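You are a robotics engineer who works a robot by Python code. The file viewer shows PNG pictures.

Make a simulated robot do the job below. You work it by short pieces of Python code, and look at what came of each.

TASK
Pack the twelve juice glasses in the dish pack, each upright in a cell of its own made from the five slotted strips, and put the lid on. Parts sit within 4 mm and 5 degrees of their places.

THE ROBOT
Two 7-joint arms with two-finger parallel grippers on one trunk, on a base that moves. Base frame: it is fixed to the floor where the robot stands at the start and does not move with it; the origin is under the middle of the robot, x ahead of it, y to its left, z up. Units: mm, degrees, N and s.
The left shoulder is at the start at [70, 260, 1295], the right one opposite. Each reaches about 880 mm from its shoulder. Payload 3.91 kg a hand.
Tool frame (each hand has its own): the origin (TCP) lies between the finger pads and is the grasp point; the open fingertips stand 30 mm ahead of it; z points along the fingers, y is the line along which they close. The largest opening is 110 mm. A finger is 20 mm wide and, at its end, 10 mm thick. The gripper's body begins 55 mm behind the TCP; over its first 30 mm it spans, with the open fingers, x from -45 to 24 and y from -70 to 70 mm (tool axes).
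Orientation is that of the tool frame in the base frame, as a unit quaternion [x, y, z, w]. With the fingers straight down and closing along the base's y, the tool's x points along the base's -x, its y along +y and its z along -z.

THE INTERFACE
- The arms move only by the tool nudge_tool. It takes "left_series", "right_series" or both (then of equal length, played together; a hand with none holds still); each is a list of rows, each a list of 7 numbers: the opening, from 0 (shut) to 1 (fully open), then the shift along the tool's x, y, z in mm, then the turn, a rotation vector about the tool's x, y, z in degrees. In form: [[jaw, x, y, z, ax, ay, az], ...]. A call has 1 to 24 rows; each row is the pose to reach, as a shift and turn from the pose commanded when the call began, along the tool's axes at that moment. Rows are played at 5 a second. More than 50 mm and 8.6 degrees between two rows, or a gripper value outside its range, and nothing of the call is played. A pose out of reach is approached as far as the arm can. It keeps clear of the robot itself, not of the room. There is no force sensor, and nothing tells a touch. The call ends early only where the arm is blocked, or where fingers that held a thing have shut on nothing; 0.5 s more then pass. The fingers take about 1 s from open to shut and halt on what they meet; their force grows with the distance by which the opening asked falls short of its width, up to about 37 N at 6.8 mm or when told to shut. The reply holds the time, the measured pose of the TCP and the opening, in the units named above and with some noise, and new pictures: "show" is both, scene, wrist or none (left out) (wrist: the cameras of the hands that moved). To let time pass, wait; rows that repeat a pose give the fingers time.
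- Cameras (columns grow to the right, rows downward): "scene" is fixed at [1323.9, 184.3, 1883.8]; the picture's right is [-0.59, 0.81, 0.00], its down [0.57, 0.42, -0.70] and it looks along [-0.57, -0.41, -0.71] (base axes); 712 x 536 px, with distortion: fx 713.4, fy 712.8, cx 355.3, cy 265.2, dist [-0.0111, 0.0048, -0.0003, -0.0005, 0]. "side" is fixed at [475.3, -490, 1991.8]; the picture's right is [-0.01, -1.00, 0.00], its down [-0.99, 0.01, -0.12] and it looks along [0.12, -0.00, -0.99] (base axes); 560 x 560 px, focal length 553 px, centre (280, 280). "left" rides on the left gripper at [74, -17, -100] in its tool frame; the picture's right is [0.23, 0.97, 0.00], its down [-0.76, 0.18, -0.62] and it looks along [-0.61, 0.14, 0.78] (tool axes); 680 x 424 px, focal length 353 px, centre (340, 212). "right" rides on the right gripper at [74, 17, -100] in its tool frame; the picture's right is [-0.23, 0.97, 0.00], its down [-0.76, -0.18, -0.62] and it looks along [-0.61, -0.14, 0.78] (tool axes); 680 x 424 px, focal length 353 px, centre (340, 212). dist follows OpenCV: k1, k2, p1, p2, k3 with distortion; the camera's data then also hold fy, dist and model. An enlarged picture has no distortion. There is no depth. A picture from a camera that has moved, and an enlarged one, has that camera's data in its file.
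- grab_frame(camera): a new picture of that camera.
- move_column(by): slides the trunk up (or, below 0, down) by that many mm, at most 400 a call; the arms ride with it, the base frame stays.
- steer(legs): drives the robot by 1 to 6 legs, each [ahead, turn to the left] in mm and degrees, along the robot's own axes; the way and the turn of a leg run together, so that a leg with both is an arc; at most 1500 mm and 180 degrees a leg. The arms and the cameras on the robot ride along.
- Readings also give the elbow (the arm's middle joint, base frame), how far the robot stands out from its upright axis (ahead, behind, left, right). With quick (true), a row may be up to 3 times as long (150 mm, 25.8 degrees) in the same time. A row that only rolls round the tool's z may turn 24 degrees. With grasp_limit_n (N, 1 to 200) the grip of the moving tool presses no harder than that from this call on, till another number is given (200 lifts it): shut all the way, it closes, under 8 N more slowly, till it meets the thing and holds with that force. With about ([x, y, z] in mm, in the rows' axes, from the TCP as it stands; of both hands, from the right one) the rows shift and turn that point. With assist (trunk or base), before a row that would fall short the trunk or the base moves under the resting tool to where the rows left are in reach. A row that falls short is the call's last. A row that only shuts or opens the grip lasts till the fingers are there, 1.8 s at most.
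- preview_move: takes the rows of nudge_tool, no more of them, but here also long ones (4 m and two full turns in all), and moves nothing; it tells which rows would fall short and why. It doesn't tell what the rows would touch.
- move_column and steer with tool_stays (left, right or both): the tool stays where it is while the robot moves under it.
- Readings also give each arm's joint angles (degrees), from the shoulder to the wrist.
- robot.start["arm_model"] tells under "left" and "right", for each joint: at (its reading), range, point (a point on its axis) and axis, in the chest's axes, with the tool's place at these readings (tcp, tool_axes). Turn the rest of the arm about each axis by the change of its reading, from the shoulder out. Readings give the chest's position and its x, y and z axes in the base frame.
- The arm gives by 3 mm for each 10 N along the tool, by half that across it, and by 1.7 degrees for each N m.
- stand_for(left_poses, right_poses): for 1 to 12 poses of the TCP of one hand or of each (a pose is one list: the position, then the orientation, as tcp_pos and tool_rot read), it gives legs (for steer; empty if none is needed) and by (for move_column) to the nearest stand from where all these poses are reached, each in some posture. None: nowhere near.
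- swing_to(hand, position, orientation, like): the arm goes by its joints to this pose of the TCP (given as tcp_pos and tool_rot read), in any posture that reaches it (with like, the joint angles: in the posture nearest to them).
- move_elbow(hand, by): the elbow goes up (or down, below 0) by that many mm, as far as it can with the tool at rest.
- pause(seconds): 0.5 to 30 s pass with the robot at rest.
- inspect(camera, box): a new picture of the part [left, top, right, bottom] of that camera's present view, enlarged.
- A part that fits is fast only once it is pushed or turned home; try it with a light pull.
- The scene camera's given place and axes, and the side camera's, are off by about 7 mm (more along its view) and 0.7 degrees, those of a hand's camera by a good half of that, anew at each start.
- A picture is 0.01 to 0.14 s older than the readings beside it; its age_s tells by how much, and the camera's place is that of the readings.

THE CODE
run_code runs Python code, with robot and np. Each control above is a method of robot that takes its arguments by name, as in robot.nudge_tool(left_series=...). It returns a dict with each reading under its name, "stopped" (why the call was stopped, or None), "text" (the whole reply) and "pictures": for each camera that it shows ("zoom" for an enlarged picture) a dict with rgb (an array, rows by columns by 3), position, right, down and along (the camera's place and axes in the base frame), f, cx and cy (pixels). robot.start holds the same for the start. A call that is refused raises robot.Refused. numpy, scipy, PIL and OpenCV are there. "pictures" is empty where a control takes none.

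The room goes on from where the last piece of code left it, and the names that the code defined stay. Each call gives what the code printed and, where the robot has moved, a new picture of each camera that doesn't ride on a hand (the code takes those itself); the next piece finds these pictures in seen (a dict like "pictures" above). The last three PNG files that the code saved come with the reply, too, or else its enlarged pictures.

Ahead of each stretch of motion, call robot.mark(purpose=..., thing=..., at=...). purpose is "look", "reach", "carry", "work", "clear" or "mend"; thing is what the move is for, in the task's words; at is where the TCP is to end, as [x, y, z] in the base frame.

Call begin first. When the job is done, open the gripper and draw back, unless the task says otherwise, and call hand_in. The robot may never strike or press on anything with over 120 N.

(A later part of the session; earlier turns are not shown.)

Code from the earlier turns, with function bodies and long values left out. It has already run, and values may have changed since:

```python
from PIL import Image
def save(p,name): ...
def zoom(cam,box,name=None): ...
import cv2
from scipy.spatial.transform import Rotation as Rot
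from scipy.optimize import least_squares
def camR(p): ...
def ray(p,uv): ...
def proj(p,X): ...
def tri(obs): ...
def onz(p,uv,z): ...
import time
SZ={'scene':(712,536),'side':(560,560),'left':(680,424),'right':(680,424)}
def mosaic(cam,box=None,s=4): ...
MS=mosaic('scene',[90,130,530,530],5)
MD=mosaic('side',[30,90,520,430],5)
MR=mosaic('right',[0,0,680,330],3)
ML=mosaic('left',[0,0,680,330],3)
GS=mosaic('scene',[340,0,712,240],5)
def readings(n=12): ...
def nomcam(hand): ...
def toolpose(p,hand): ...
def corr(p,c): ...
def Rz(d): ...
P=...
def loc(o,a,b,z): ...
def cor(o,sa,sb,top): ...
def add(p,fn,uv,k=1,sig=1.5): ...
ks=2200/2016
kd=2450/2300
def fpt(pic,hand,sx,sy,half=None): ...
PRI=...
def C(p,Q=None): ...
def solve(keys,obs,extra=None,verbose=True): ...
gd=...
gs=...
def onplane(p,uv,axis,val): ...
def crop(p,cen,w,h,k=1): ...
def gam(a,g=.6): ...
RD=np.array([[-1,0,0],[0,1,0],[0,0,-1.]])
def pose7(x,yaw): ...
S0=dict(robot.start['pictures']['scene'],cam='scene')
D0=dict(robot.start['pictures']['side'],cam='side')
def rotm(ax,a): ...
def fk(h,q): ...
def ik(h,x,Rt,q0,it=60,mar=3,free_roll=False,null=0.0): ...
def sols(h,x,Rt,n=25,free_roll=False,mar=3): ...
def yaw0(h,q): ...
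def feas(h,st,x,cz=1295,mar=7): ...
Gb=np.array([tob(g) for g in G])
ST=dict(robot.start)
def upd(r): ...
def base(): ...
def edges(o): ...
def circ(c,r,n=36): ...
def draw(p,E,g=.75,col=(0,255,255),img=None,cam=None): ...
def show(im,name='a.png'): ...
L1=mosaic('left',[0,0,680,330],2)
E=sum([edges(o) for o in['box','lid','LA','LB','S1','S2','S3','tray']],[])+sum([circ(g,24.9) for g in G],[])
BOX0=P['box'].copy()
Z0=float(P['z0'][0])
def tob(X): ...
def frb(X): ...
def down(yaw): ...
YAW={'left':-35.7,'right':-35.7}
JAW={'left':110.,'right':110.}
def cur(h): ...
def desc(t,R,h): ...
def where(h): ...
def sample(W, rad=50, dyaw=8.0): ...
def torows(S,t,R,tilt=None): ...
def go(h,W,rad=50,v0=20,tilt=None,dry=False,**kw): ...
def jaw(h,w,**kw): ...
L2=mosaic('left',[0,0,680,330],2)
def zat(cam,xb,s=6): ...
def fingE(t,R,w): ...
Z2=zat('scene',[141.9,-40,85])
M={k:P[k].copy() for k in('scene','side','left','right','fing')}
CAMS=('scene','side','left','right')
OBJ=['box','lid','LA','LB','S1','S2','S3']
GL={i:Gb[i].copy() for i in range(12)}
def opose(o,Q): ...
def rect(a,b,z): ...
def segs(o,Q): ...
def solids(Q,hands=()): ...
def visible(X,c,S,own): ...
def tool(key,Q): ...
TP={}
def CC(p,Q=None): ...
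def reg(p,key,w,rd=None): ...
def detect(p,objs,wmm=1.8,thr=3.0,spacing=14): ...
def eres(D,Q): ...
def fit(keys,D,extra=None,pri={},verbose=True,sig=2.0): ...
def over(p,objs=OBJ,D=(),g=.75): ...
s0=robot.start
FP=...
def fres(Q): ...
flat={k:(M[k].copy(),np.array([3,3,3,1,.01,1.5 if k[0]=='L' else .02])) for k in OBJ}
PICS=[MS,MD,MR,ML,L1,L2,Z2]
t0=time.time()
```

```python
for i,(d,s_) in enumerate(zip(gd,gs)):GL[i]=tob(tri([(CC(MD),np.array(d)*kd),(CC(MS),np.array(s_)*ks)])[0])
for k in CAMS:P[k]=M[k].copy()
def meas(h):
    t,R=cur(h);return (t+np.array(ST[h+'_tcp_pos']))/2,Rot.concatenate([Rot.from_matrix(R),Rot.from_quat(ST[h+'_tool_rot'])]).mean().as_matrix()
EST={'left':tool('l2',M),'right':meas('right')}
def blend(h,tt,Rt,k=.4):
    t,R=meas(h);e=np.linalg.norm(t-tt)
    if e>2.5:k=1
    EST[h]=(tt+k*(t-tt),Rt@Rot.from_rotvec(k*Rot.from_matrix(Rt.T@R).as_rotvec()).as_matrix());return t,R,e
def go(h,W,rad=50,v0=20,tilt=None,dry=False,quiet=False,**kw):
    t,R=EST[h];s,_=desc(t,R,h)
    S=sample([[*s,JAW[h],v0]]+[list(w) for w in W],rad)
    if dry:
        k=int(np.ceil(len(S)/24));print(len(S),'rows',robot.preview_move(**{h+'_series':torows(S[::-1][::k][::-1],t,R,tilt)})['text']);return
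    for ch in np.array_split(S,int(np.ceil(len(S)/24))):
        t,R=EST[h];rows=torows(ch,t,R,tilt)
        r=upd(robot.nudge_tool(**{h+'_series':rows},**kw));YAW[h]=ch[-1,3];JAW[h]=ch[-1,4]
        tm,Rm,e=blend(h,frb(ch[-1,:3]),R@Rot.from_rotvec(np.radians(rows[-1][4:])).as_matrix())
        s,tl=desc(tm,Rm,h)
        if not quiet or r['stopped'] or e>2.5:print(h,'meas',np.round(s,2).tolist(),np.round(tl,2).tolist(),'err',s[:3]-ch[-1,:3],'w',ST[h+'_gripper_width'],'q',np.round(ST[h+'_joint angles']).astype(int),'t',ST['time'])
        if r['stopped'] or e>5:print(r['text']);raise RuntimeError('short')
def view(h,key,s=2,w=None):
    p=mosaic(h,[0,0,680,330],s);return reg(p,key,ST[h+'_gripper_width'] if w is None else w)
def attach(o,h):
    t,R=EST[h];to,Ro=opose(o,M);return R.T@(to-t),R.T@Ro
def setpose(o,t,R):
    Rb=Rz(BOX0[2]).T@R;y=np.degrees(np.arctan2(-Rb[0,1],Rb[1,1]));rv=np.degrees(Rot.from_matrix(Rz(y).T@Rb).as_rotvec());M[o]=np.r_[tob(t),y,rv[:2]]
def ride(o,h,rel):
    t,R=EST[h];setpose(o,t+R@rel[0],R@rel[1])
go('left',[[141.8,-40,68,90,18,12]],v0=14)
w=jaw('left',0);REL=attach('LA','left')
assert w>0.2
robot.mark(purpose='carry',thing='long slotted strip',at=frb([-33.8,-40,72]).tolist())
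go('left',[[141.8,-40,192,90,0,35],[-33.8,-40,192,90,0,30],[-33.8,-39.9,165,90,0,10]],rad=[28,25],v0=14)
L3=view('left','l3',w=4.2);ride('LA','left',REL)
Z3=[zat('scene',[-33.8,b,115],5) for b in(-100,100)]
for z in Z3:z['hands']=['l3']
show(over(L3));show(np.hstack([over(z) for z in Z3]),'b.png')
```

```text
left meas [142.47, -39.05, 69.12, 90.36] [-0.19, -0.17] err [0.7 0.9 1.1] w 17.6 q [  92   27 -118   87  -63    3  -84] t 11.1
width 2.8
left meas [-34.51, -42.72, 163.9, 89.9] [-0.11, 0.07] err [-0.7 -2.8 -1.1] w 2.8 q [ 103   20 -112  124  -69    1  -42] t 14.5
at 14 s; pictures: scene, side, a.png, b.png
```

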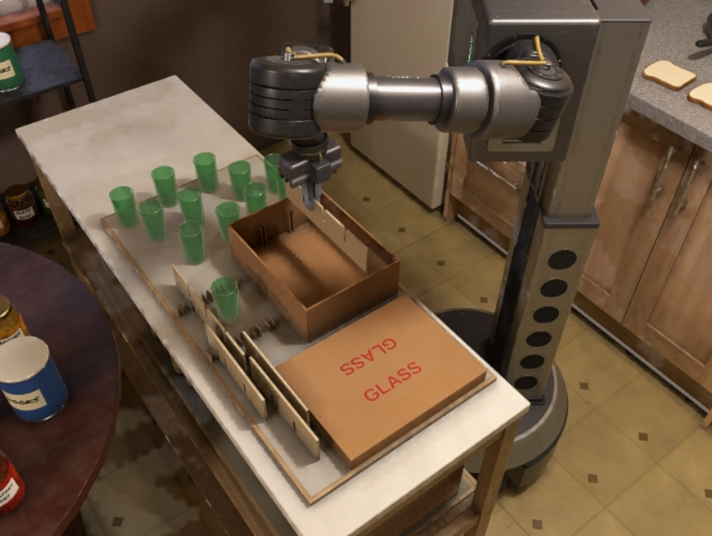

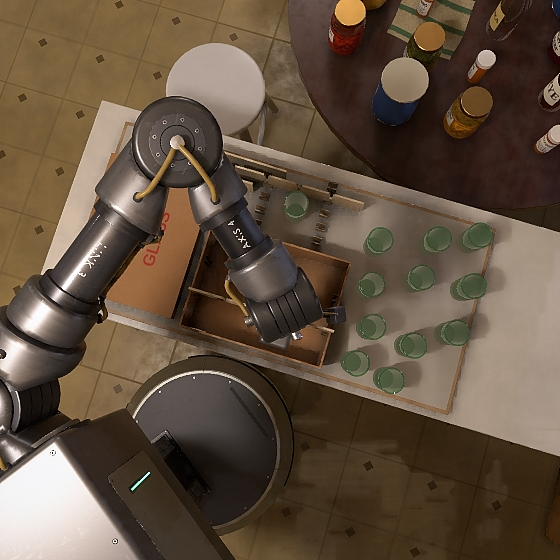

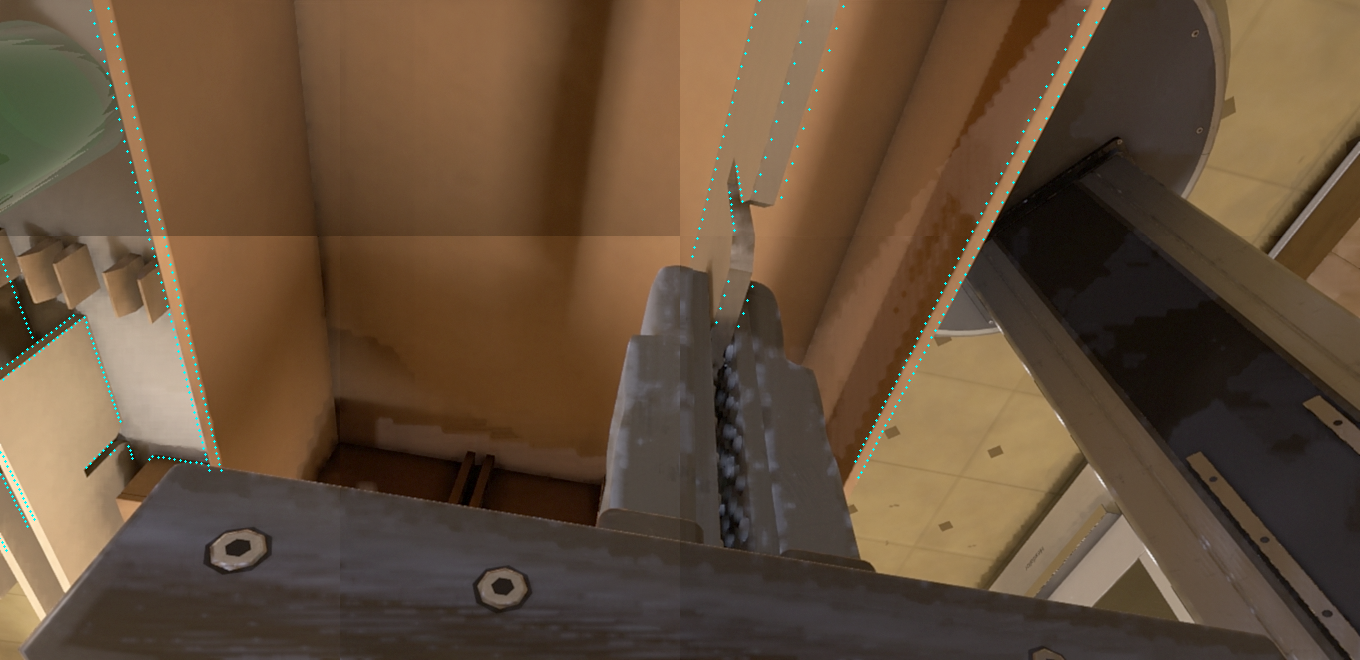

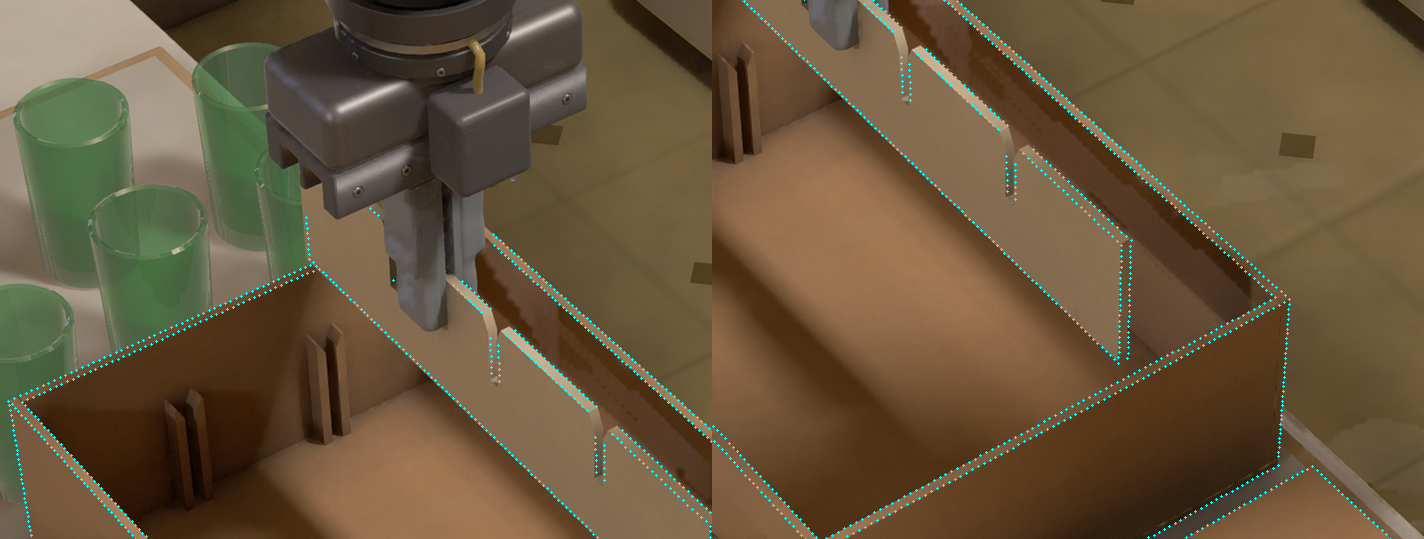

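```python
def locate(o,h,key,pics,sd=[3,3,3,1,1,1],ws=(2.2,1.0),withbox=False):
    pr={o:(M[o].copy(),np.array(sd,float))}
    keys=[o]+([key] if key else[])
    if withbox:pr['box']=(M['box'].copy(),np.array([1,1,.01,.3,.005,.005]));keys.append('box')
    for i,w in enumerate(ws):
        D=sum([detect(p,OBJ,w) for p in pics],[]);fit(keys,D,None,pr,verbose=i==len(ws)-1)
    if key:EST[h]=tool(key,M);s,tl=desc(*EST[h],h);print('tool',np.round(s,2).tolist(),np.round(tl,2).tolist())
D3=[zat('side',[-33.8,b,115],5) for b in(-100,100)]
for z in D3:z['hands']=['l3']
locate('LA','left','l3',[L3]+Z3+D3,withbox=True)
show(np.hstack([over(z,['LA']) for z in D3[::-1]]))
```

```text
LA [-33.92, -3.19, 96.53, -0.04, -0.16, 0.0] +- [0.09, 0.21, 0.16, 0.04, 0.11, 0.09]
l3 [0.32, 0.3, 0.25, 0.06, -0.11, 0.04] +- [0.1, 0.27, 0.12, 0.06, 0.05, 0.04]
box [0.08, 0.68, 0.68, -0.04, -0.0, -0.0] +- [0.05, 0.06, 0.01, 0.03, 0.0, 0.0]
n 1107 median 0.14 in1.5px 0.99
tool [-34.19, -42.42, 164.14, 89.94] [-0.0, 0.01]
at 14 s; pictures: a.png
```

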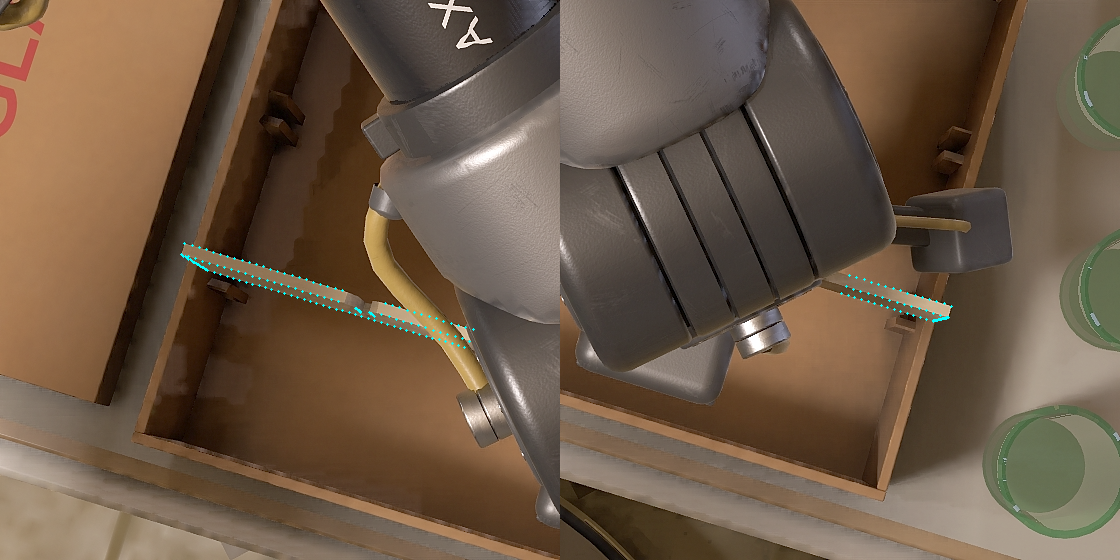

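```python
NK=[10]
def move_obj(o,h,tg,steps=(),step=8,level=True,**kw):
    # tg: list of object poses (a,b,z,yaw); one row each
    rel=attach(o,h);t,R=EST[h];rows=[]
    for g in tg:
        Ro=Rz(BOX0[2]+g[3]);Rt=Ro@rel[1].T;tt=frb(g[:3])-Rt@rel[0]
        rows.append([JAW[h]/110,*map(float,R.T@(tt-t)),*map(float,np.degrees(Rot.from_matrix(R.T@Rt).as_rotvec()))])
    r=upd(robot.nudge_tool(**{h+'_series':rows},**kw));tm,Rm,e=blend(h,tt,Rt);ride(o,h,rel)
    print('err',tob(tm)-tob(tt),'w',ST[h+'_gripper_width'],'t',ST['time'],'chest z',ST['chest position'][2])
    if r['stopped']:print(r['text'])
def check(o,h,withbox=True,ws=(2.2,1.0),img=False):
    NK[0]+=1;key='k%d'%NK[0];p=view(h,key,w=max(4.2,ST[h+'_gripper_width']));t,R=opose(o,M);L=M['sd'][1 if o[0]=='L' else 2]
    ps=[zat(c,tob(t+R@np.array([0,s*(L/2-40),25])),5) for c in('scene','side') for s in(-1,1)]
    for z in ps:z['hands']=[key]
    locate(o,h,key,[p]+ps,withbox=withbox,ws=ws)
    if img:show(np.hstack([over(z,[o]) for z in ps[:2]]))
    return [p]+ps
move_obj('LA','left',[(-33.8,0.68,94.5,-0.04)])
ps=check('LA','left')
```

```text
err [0.6 2.3 1. ] w 2.8 t 15.1 chest z 1296.0
LA [-33.05, 2.02, 94.84, -0.07, -0.15, -0.15] +- [0.09, 0.21, 0.16, 0.04, 0.11, 0.09]
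k11 [0.0, -0.67, -0.51, 0.03, -0.1, -0.03] +- [0.1, 0.27, 0.12, 0.06, 0.05, 0.04]
box [0.09, 0.68, 0.68, -0.05, -0.0, -0.0] +- [0.05, 0.06, 0.01, 0.03, 0.0, 0.0]
n 1107 median 0.16 in1.5px 1.0
tool [-33.51, -37.07, 162.52, 89.9] [0.1, -0.0]
at 15 s; pictures: scene, side, 172_zoom.png, 173_zoom.png, 174_zoom.png
```

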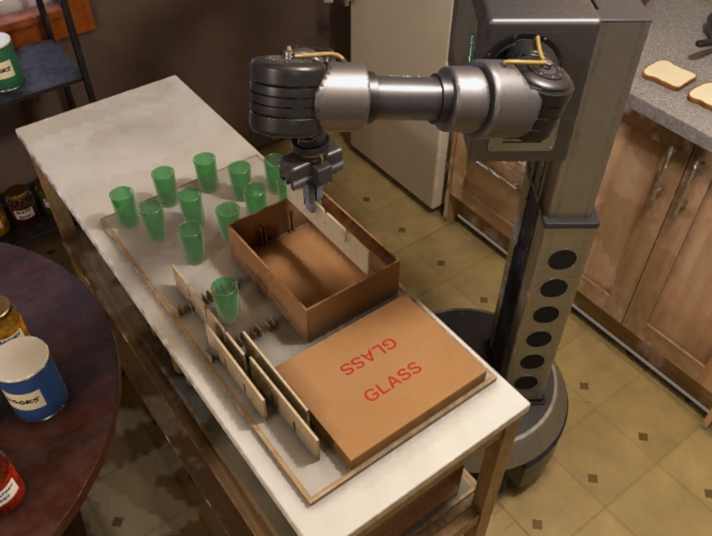

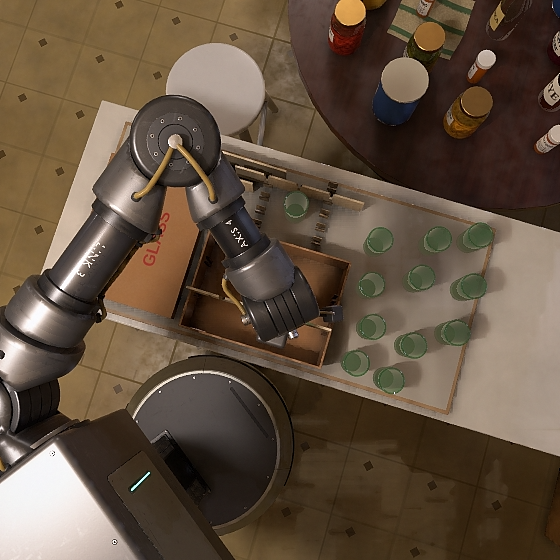

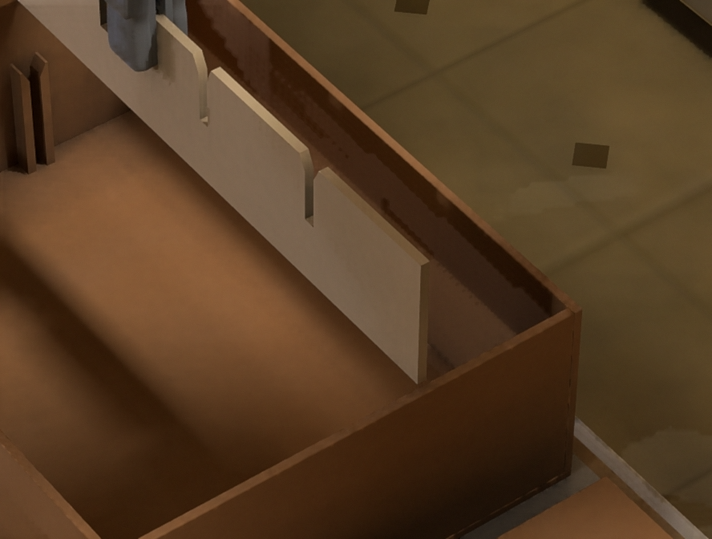

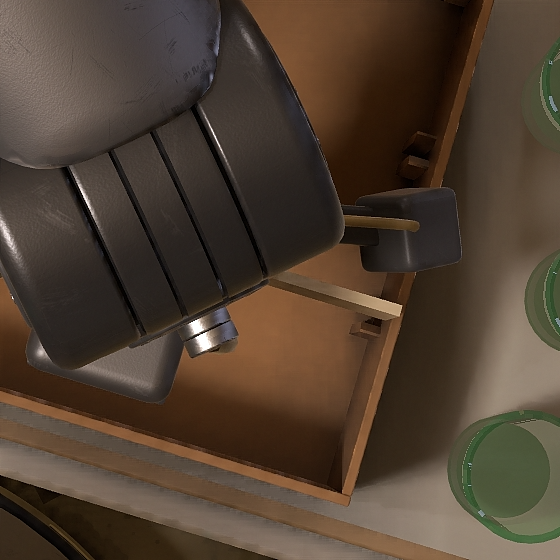

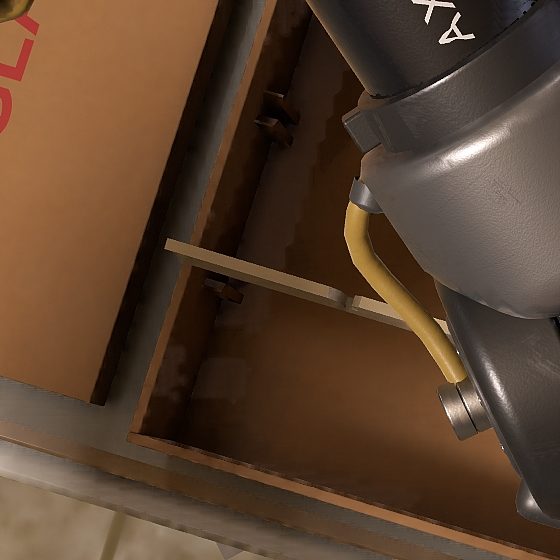

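```python
move_obj('LA','left',[(-33.6,0.9,94,-0.04),(-33.6,0.9,91.5,-0.04),(-33.6,0.9,88.5,-0.04)])
ps=check('LA','left')
def tiny(): Image.fromarray(np.zeros((8,8,3),np.uint8)).save('t.png')
tiny()
```

```text
err [-1.2  1.   1.4] w 2.8 t 16.0 chest z 1295.9
LA [-34.45, 1.66, 89.38, -0.04, -0.1, -0.04] +- [0.09, 0.21, 0.16, 0.04, 0.11, 0.09]
k12 [0.29, -0.23, -0.66, 0.01, -0.07, 0.04] +- [0.1, 0.27, 0.11, 0.06, 0.05, 0.04]
box [0.07, 0.67, 0.68, -0.05, -0.0, -0.0] +- [0.05, 0.06, 0.01, 0.03, 0.0, 0.0]
n 1094 median 0.15 in1.5px 0.99
tool [-34.78, -37.57, 156.82, 89.9] [0.04, -0.05]
at 16 s; pictures: scene, side, t.png
```

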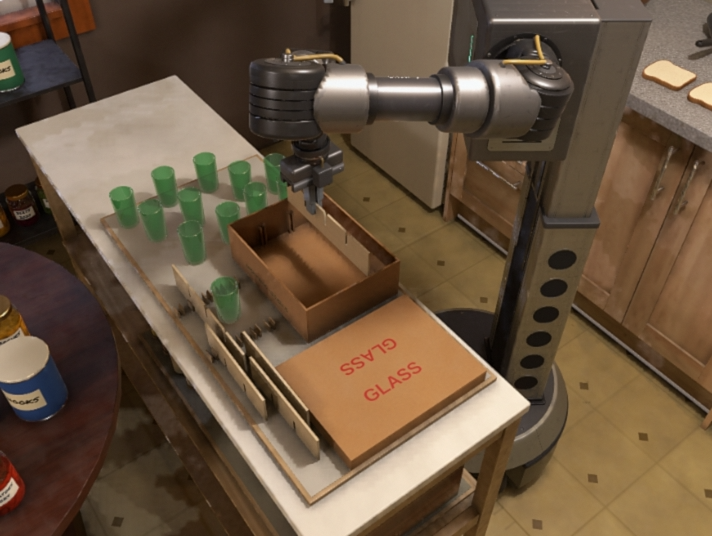

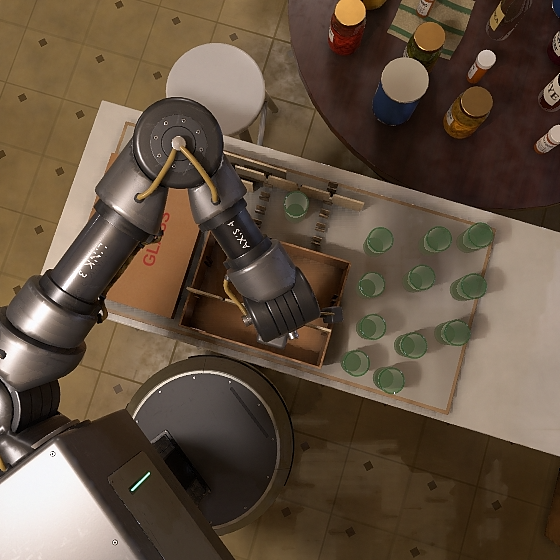

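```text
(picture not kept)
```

```python
move_obj('LA','left',[(-33.8,0.9,z,-0.05) for z in(80,70,62,55,47,37,27,18,11,6.5,3.8)])
ps=check('LA','left',img=True)
```

```text
err [-0.3  1.2  1. ] w 2.8 t 18.5 chest z 1296.0
LA [-34.89, 2.29, 4.63, -0.06, 0.03, -0.01] +- [0.11, 0.3, 0.2, 0.05, 0.16, 0.1]
k13 [-0.77, 0.09, -0.25, -0.0, -0.0, -0.03] +- [0.14, 0.35, 0.16, 0.08, 0.07, 0.07]
box [-0.57, 1.54, 0.68, -0.19, -0.0, -0.0] +- [0.05, 0.05, 0.01, 0.03, 0.0, 0.0]
n 1004 median 0.14 in1.5px 0.99
tool [-35.19, -37.19, 71.93, 89.92] [0.02, -0.25]
at 19 s; pictures: scene, side, a.png
```

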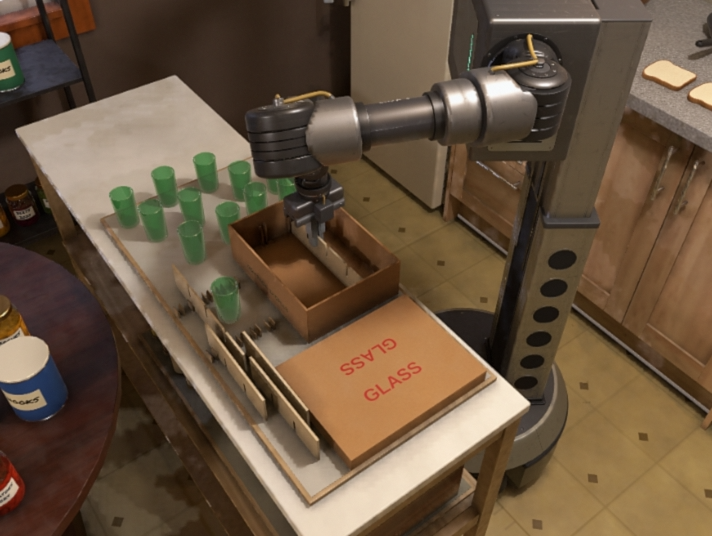

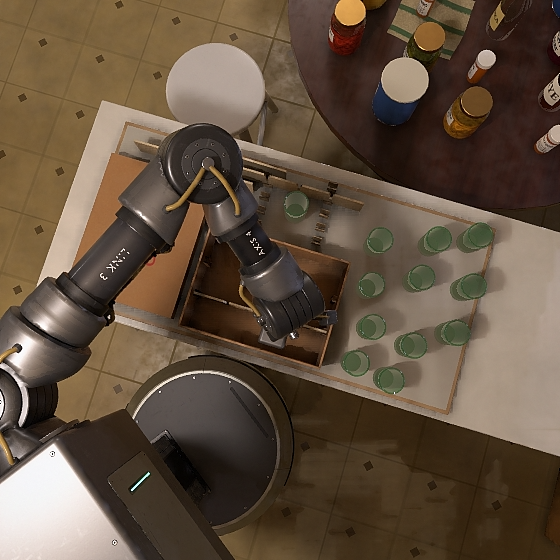

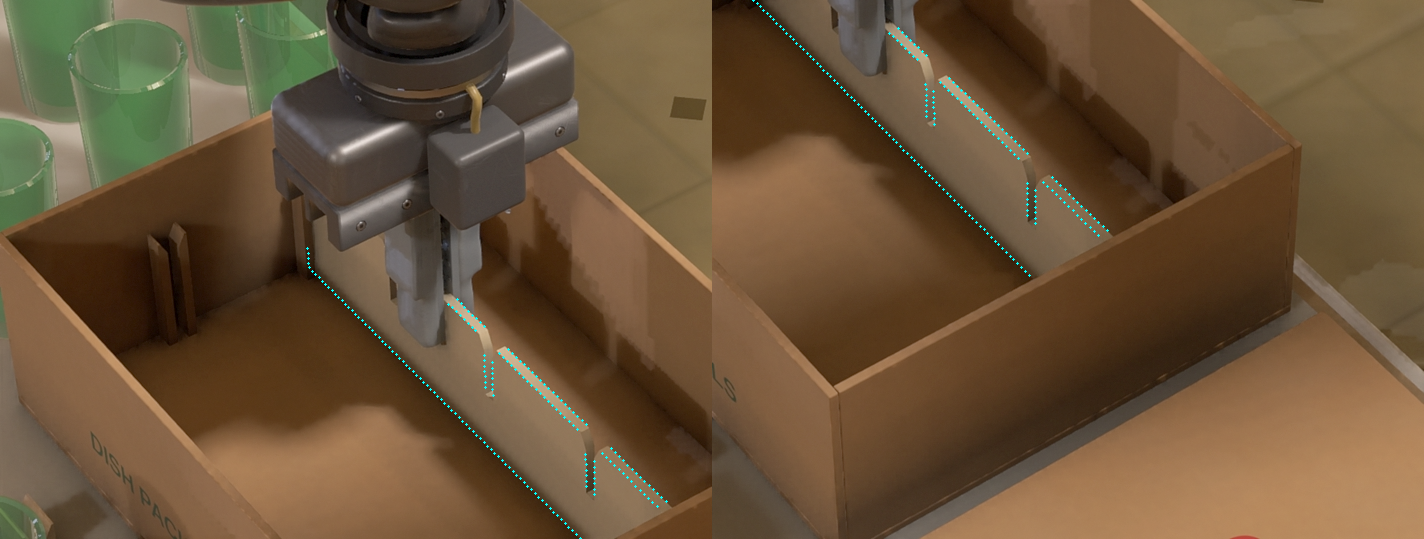

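```python
robot.mark(purpose='clear',thing='long slotted strip',at=frb([-35,-37,150]).tolist())
jaw('left',18)
robot.mark(purpose='reach',thing='second long slotted strip',at=frb([231.6,-40,68]).tolist())
s,_=desc(*EST['left'],'left')
go('left',[[s[0],s[1],160,90,18,42],[231.6,-40,160,90,18,42],[231.6,-40,100,90,18,13]],rad=35,v0=18)
p=view('left','l5');locate('LB','left','l5',[p],sd=[.1,.1,.1,.05,.01,.1]);show(over(p))
```

```text
width 17.9
left meas [232.29, -39.08, 98.15, 89.9] [-0.07, -0.34] err [ 0.7  0.9 -1.8] w 17.9 q [  96   24 -125   67  -62   17  -98] t 21.9
LB [231.58, 0.49, 0.63, -0.04, 0.0, 0.09] +- [0.09, 0.1, 0.1, 0.05, 0.01, 0.09]
l5 [-0.63, 0.42, 0.1, 0.02, 0.06, 0.02] +- [0.15, 0.37, 0.18, 0.07, 0.05, 0.06]
n 125 median 0.35 in1.5px 0.92
tool [231.66, -38.66, 98.26, 89.92] [-0.13, -0.35]
at 22 s; pictures: scene, side, a.png
```

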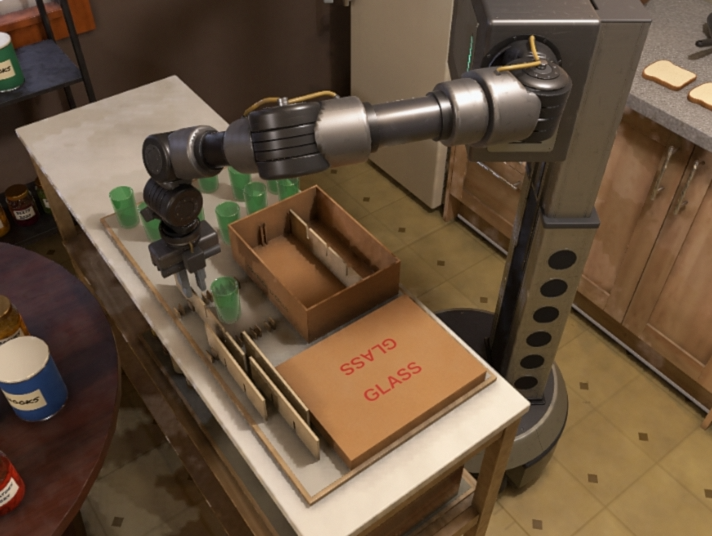

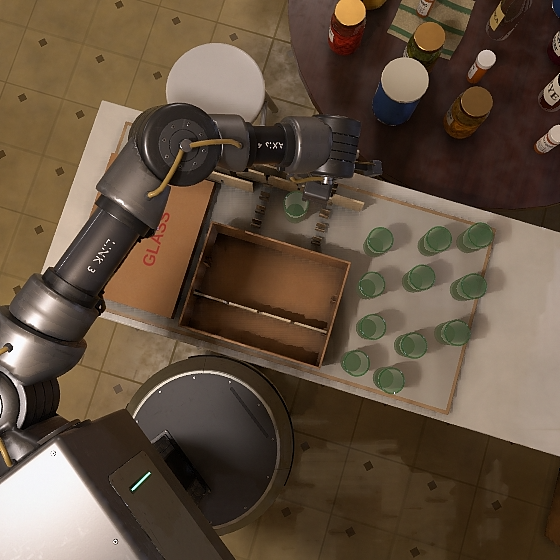

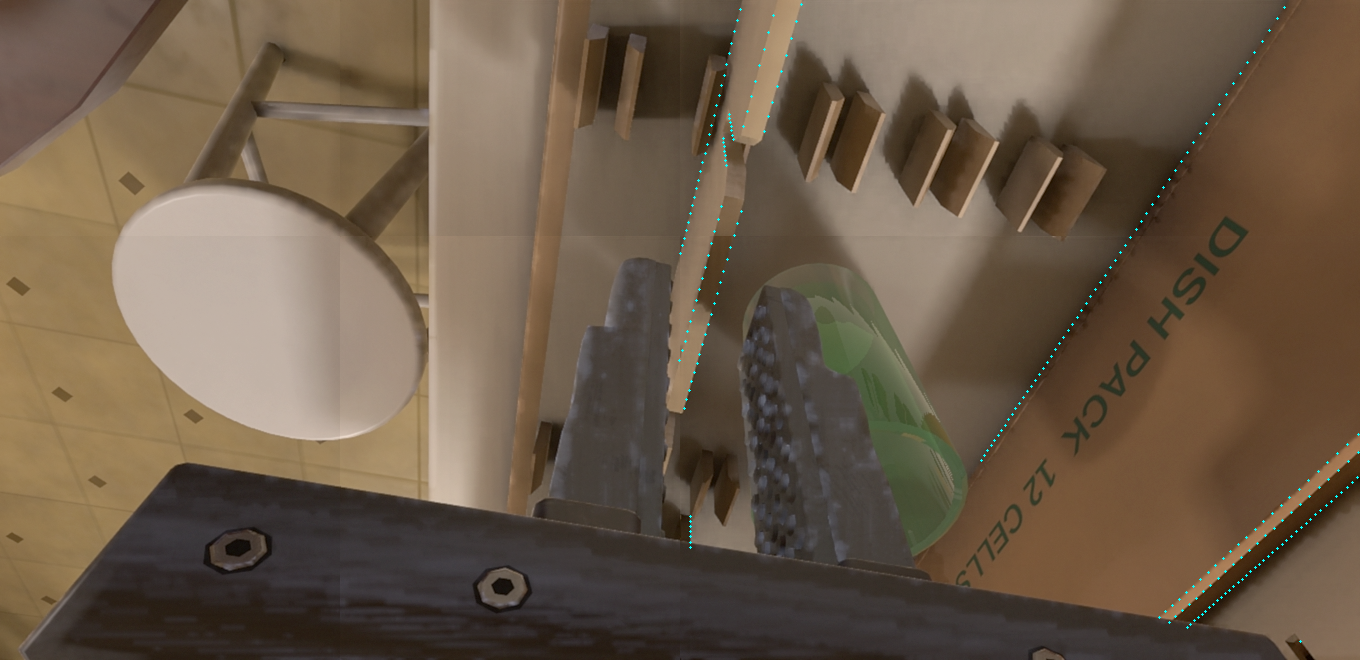

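```python
def boxpt(a,b): 
    v=M['box'];return (Rz(v[3])@np.array([a,b,0]))[:2]+v[:2]
go('left',[[231.6,-40,68,89.95,18,12]],v0=14)
w=jaw('left',0);REL=attach('LB','left');assert w>0.5
c=boxpt(33.9,0);yb=M['box'][3]
robot.mark(purpose='carry',thing='second long slotted strip',at=frb([c[0],-39,72]).tolist())
s,_=desc(*EST['left'],'left');db=s[1]-M['LB'][1]
go('left',[[s[0],s[1],192,89.95,0,32],[c[0],c[1]+db,192,90+yb,0,32],[c[0],c[1]+db,164,90+yb,0,8]],rad=[28,25],v0=13)
ride('LB','left',REL);ps=check('LB','left');print(c,yb);tiny()
```

```text
left meas [231.3, -40.33, 67.21, 90.14] [-0.08, -0.03] err [-0.3 -0.3 -0.8] w 17.9 q [  92   23 -125   64  -59   16  -99] t 23.1
width 2.6
left meas [33.56, -41.62, 166.38, 90.12] [-0.09, 0.0] err [ 0.2 -2.4  2.4] w 2.6 q [ 104   26 -114  114  -69    4  -57] t 27.0
LB [33.97, -1.15, 99.3, 0.17, 0.04, 0.08] +- [0.08, 0.2, 0.16, 0.04, 0.11, 0.09]
k14 [0.29, -0.32, -0.59, 0.0, -0.05, 0.02] +- [0.08, 0.18, 0.1, 0.05, 0.03, 0.04]
box [-0.55, 1.57, 0.68, -0.19, -0.0, -0.0] +- [0.05, 0.06, 0.01, 0.03, 0.0, 0.0]
n 1437 median 0.15 in1.5px 0.99
tool [33.85, -41.94, 165.79, 90.14] [-0.04, 0.0]
[33.3  1.4] -0.18812460238644324
at 27 s; pictures: scene, side, t.png
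```

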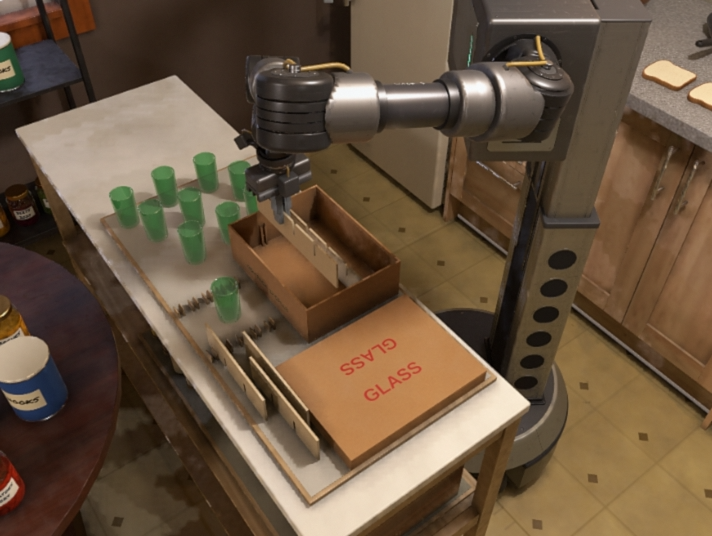

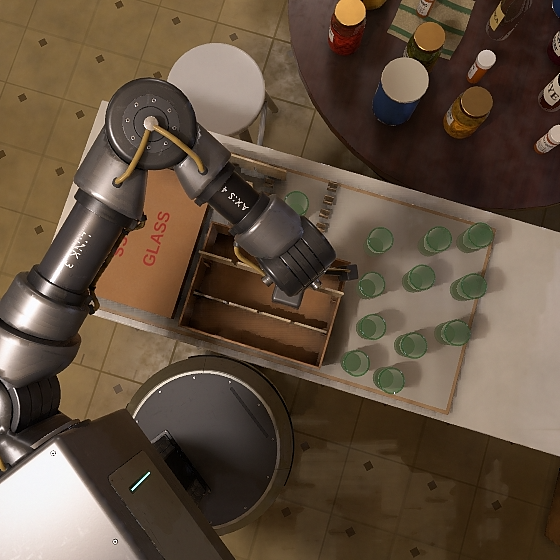

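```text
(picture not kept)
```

```python
move_obj('LB','left',[(33.4,0.2,96,-0.15),(33.4,0.3,94,-0.15)])
ps=check('LB','left');tiny()
```

```text
err [ 0.6  0.1 -0.8] w 2.6 t 27.7 chest z 1294.9
LB [34.01, 1.21, 93.41, -0.36, 0.06, 0.04] +- [0.08, 0.2, 0.16, 0.04, 0.11, 0.09]
k15 [-0.07, 0.67, 0.11, 0.02, -0.07, -0.06] +- [0.08, 0.18, 0.1, 0.05, 0.04, 0.04]
box [-0.57, 1.57, 0.68, -0.17, -0.0, -0.0] +- [0.05, 0.06, 0.01, 0.03, 0.0, 0.0]
n 1460 median 0.15 in1.5px 0.99
tool [33.49, -39.71, 159.84, 89.6] [0.05, 0.01]
at 28 s; pictures: scene, side, t.png
```

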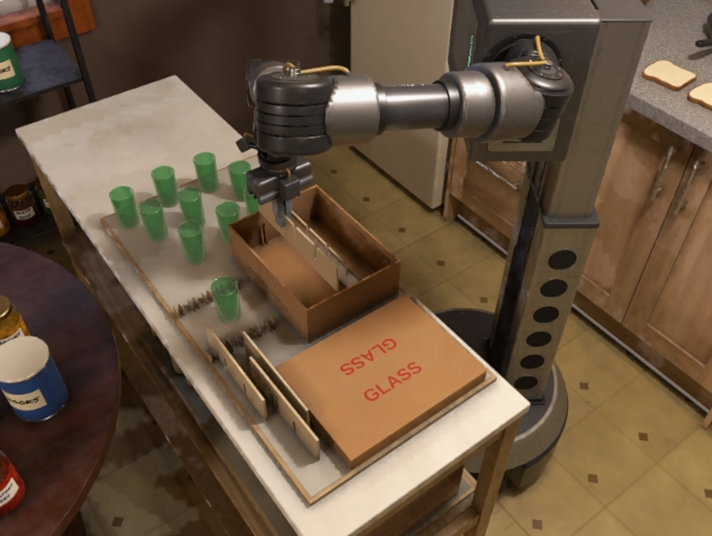

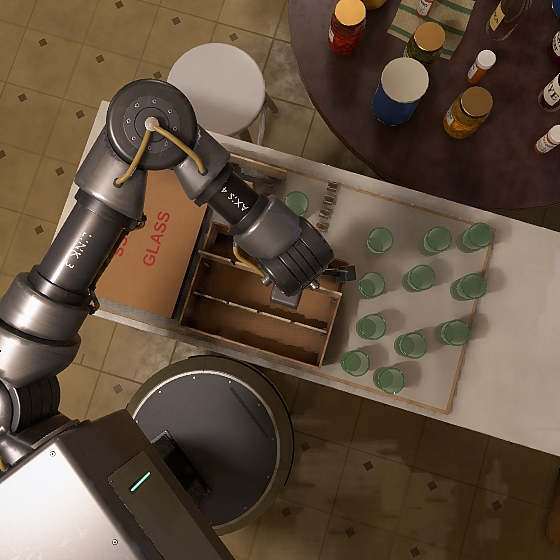

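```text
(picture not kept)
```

```python
move_obj('LB','left',[(33.8,1.1,z,-0.3) for z in(90,86)])
ps=check('LB','left');v=M['LB']
assert abs(v[4])<.5 and v[2]<88.5
move_obj('LB','left',[(33.5,1.1,z,-0.2) for z in(78,69,62,55,47,37,27,18,11,6.5,3.8)])
ps=check('LB','left',img=True)
```

```text
err [-1.1 -0.2 -1.5] w 2.6 t 28.6 chest z 1294.9
LB [33.45, 1.3, 84.75, -0.32, -0.24, -0.36] +- [0.08, 0.21, 0.16, 0.04, 0.11, 0.09]
k16 [0.29, 0.74, 0.32, 0.08, -0.11, 0.07] +- [0.08, 0.18, 0.1, 0.06, 0.04, 0.04]
box [-0.56, 1.56, 0.68, -0.19, -0.0, -0.0] +- [0.05, 0.06, 0.01, 0.03, 0.0, 0.0]
n 1459 median 0.16 in1.5px 0.99
tool [32.51, -39.22, 151.32, 89.62] [0.34, 0.28]
err [ 0.3 -0.2  0.1] w 2.6 t 31.2 chest z 1299.6
LB [33.95, 1.58, 4.57, -0.16, 0.08, 0.17] +- [0.1, 0.25, 0.2, 0.04, 0.17, 0.1]
k17 [0.44, 0.54, 0.7, 0.0, -0.01, -0.01] +- [0.07, 0.15, 0.09, 0.07, 0.07, 0.05]
box [-0.56, 1.57, 0.68, -0.2, -0.0, -0.0] +- [0.05, 0.05, 0.01, 0.03, 0.0, 0.0]
n 1350 median 0.13 in1.5px 0.99
tool [33.75, -39.36, 71.04, 89.73] [-0.1, -0.05]
at 31 s; pictures: scene, side, a.png
```

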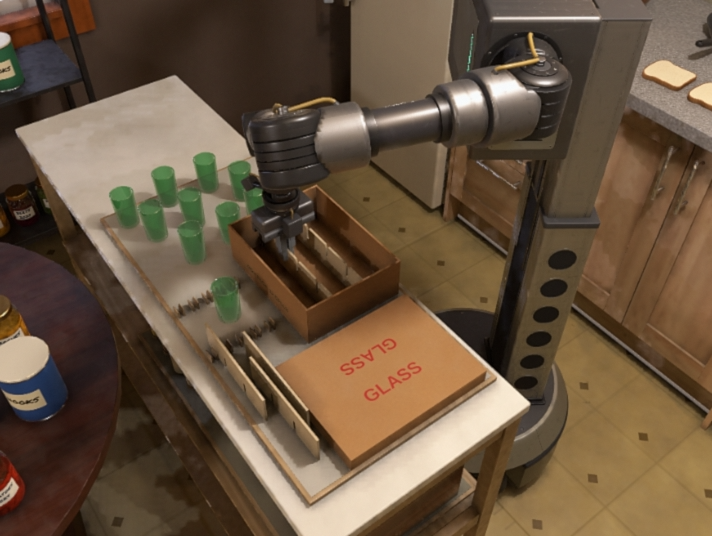

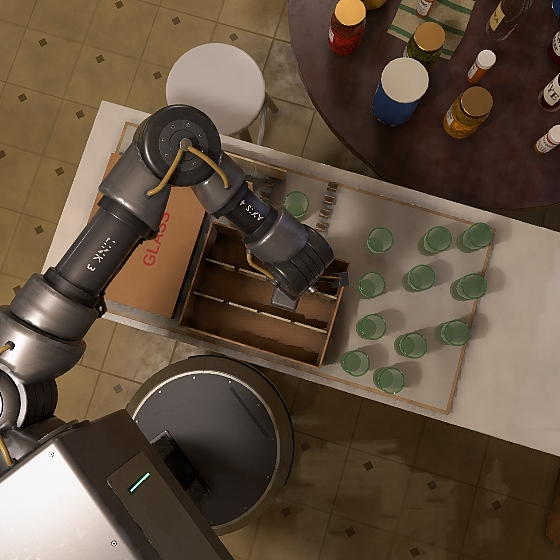

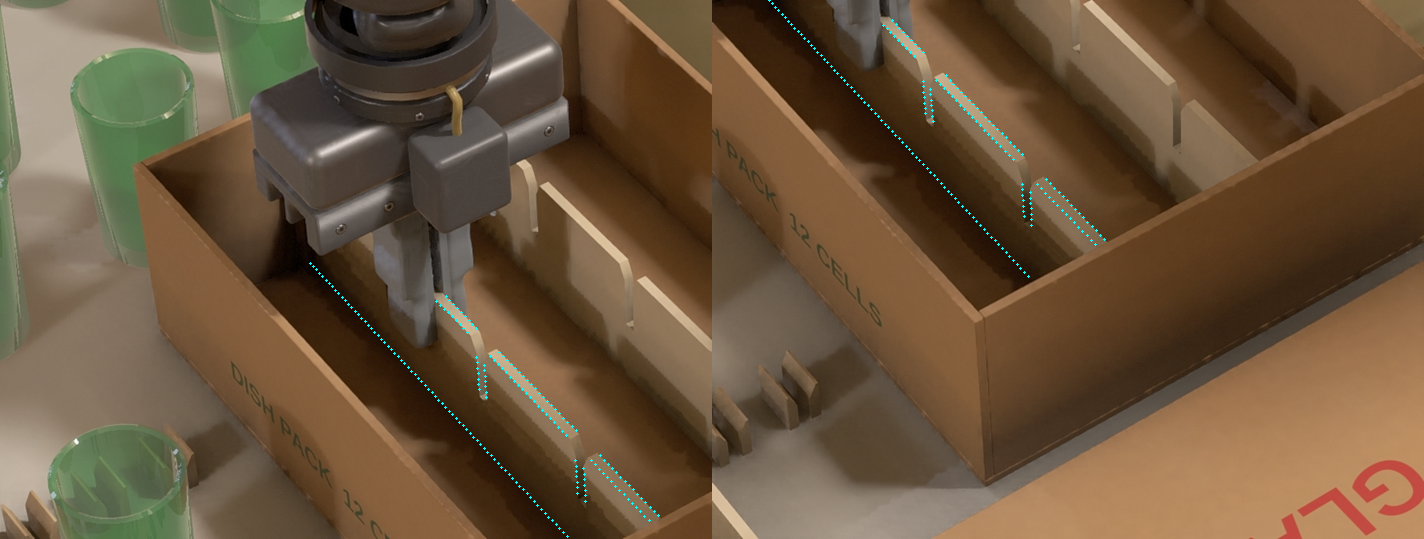

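```python
def spt(o,d):
    v=M[o];return (Rz(v[3])@np.array([0,d,0]))[:2]+v[:2]
def to_strip(o,d,name,opening=18):
    g=spt(o,d);y=90+M[o][3]
    robot.mark(purpose='reach',thing=name,at=frb([*g,68]).tolist())
    s,_=desc(*EST['left'],'left')
    go('left',[[s[0],s[1],160,s[3],opening,42],[*g,160,y,opening,42],[*g,101,y,opening,12]],rad=35,v0=18)
    NK[0]+=1;k='k%d'%NK[0];p=view('left',k);locate(o,'left',k,[p],sd=[.1,.1,.1,.05,.01,.1]);show(over(p))
robot.mark(purpose='clear',thing='second long slotted strip',at=frb([34,-39,150]).tolist())
jaw('left',18)
to_strip('S3',-63,'first short slotted strip')
```

```text
width 17.7
left meas [206.86, 126.71, 99.91, 90.11] [-0.3, 0.15] err [ 0.3 -1.8 -1.1] w 17.7 q [ 100   50 -126   95  -62    5 -100] t 34.4
S3 [206.62, 191.49, 0.68, -0.03, 0.0, 0.01] +- [0.08, 0.09, 0.1, 0.04, 0.01, 0.08]
k18 [-0.65, 0.01, -0.44, 0.05, 0.02, 0.03] +- [0.08, 0.12, 0.11, 0.06, 0.06, 0.04]
n 309 median 0.22 in1.5px 0.96
tool [206.21, 126.71, 99.46, 90.14] [-0.32, 0.1]
at 34 s; pictures: scene, side, a.png
```

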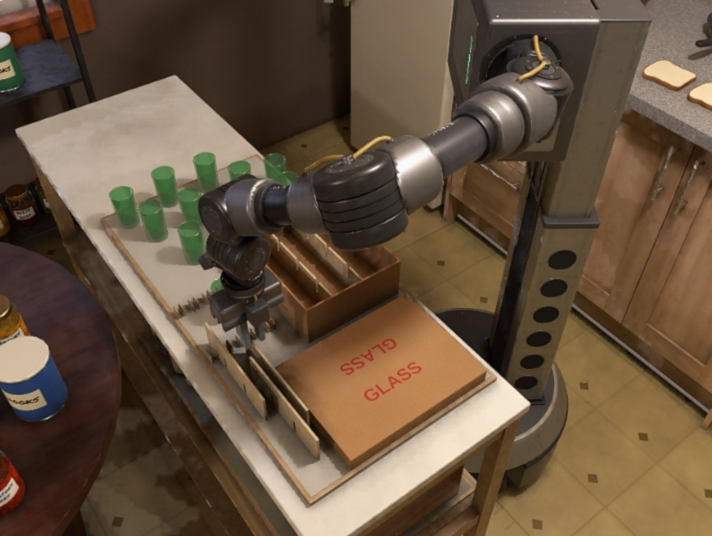

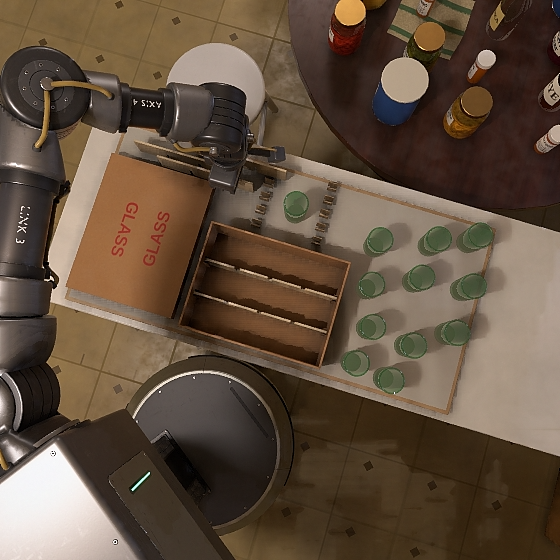

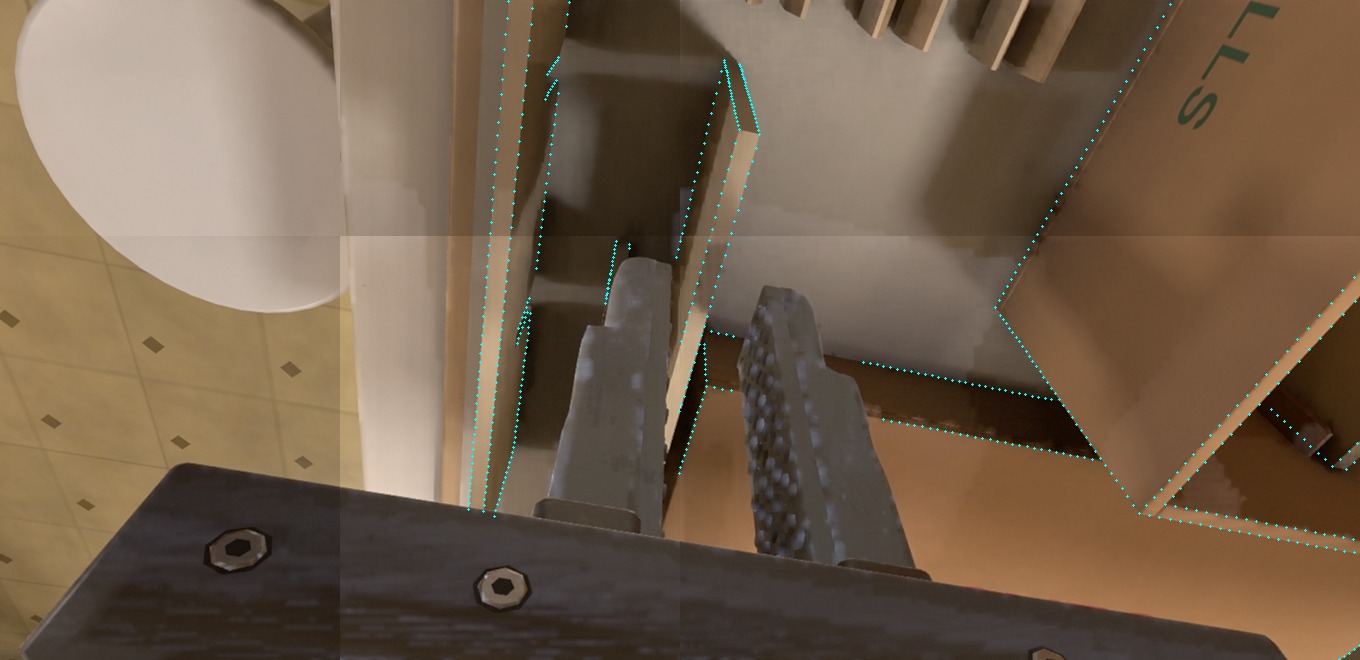

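```python
def slot(k):
    a=spt('LA',k*M['sd'][4]);b=spt('LB',k*M['sd'][4]);c=(a+b)/2;c[0]=boxpt(0,k*67.8)[0];return c
def carry_strip(o,d,k,name):
    g=spt(o,d);y=90+M[o][3]
    go('left',[[*g,68,y,JAW['left'],12]],v0=14)
    w=jaw('left',0);assert w>0.5
    rel=attach(o,'left');rel[0][1]=0
    c=slot(k);yb=M['box'][3];s,_=desc(*EST['left'],'left');dd=rel[0][0]
    ye=166+yb;e=c+(Rz(ye-90)@np.array([0,dd,0]))[:2]
    robot.mark(purpose='carry',thing=name,at=frb([c[0]-dd,c[1],72]).tolist())
    go('left',[[s[0],s[1],192,y,0,32],[*e,192,ye,0,36],[*e,166,ye,0,9]],rad=[28,25],v0=13)
    ride(o,'left',rel);ps=check(o,'left',img=True);print('target',c,yb)
carry_strip('S3',-64,-1,'first short slotted strip')
```

```text
left meas [207.43, 129.03, 67.77, 90.08] [0.42, 0.03] err [ 0.8  1.5 -0.2] w 17.7 q [  96   49 -126   93  -58    2 -101] t 35.4
width 2.9
left meas [61.18, -79.3, 166.83, 165.37] [0.04, -0.02] err [0.5 2.1 0.8] w 2.9 q [ 103   22 -113  103  -70    8   11] t 40.1
S3 [1.31, -64.42, 98.59, 75.57, 0.13, -0.35] +- [0.13, 0.09, 0.1, 0.07, 0.1, 0.1]
k19 [0.11, -1.04, -0.1, 0.06, 0.05, 0.07] +- [0.1, 0.15, 0.19, 0.05, 0.05, 0.04]
box [-0.56, 1.56, 0.68, -0.17, -0.0, -0.0] +- [0.05, 0.08, 0.01, 0.04, 0.0, 0.0]
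n 1590 median 0.18 in1.5px 0.98
tool [61.29, -80.34, 166.73, 165.43] [0.09, -0.08]
target [ -0.8 -65.9] -0.19850715110014008
at 40 s; pictures: scene, side, a.png
```

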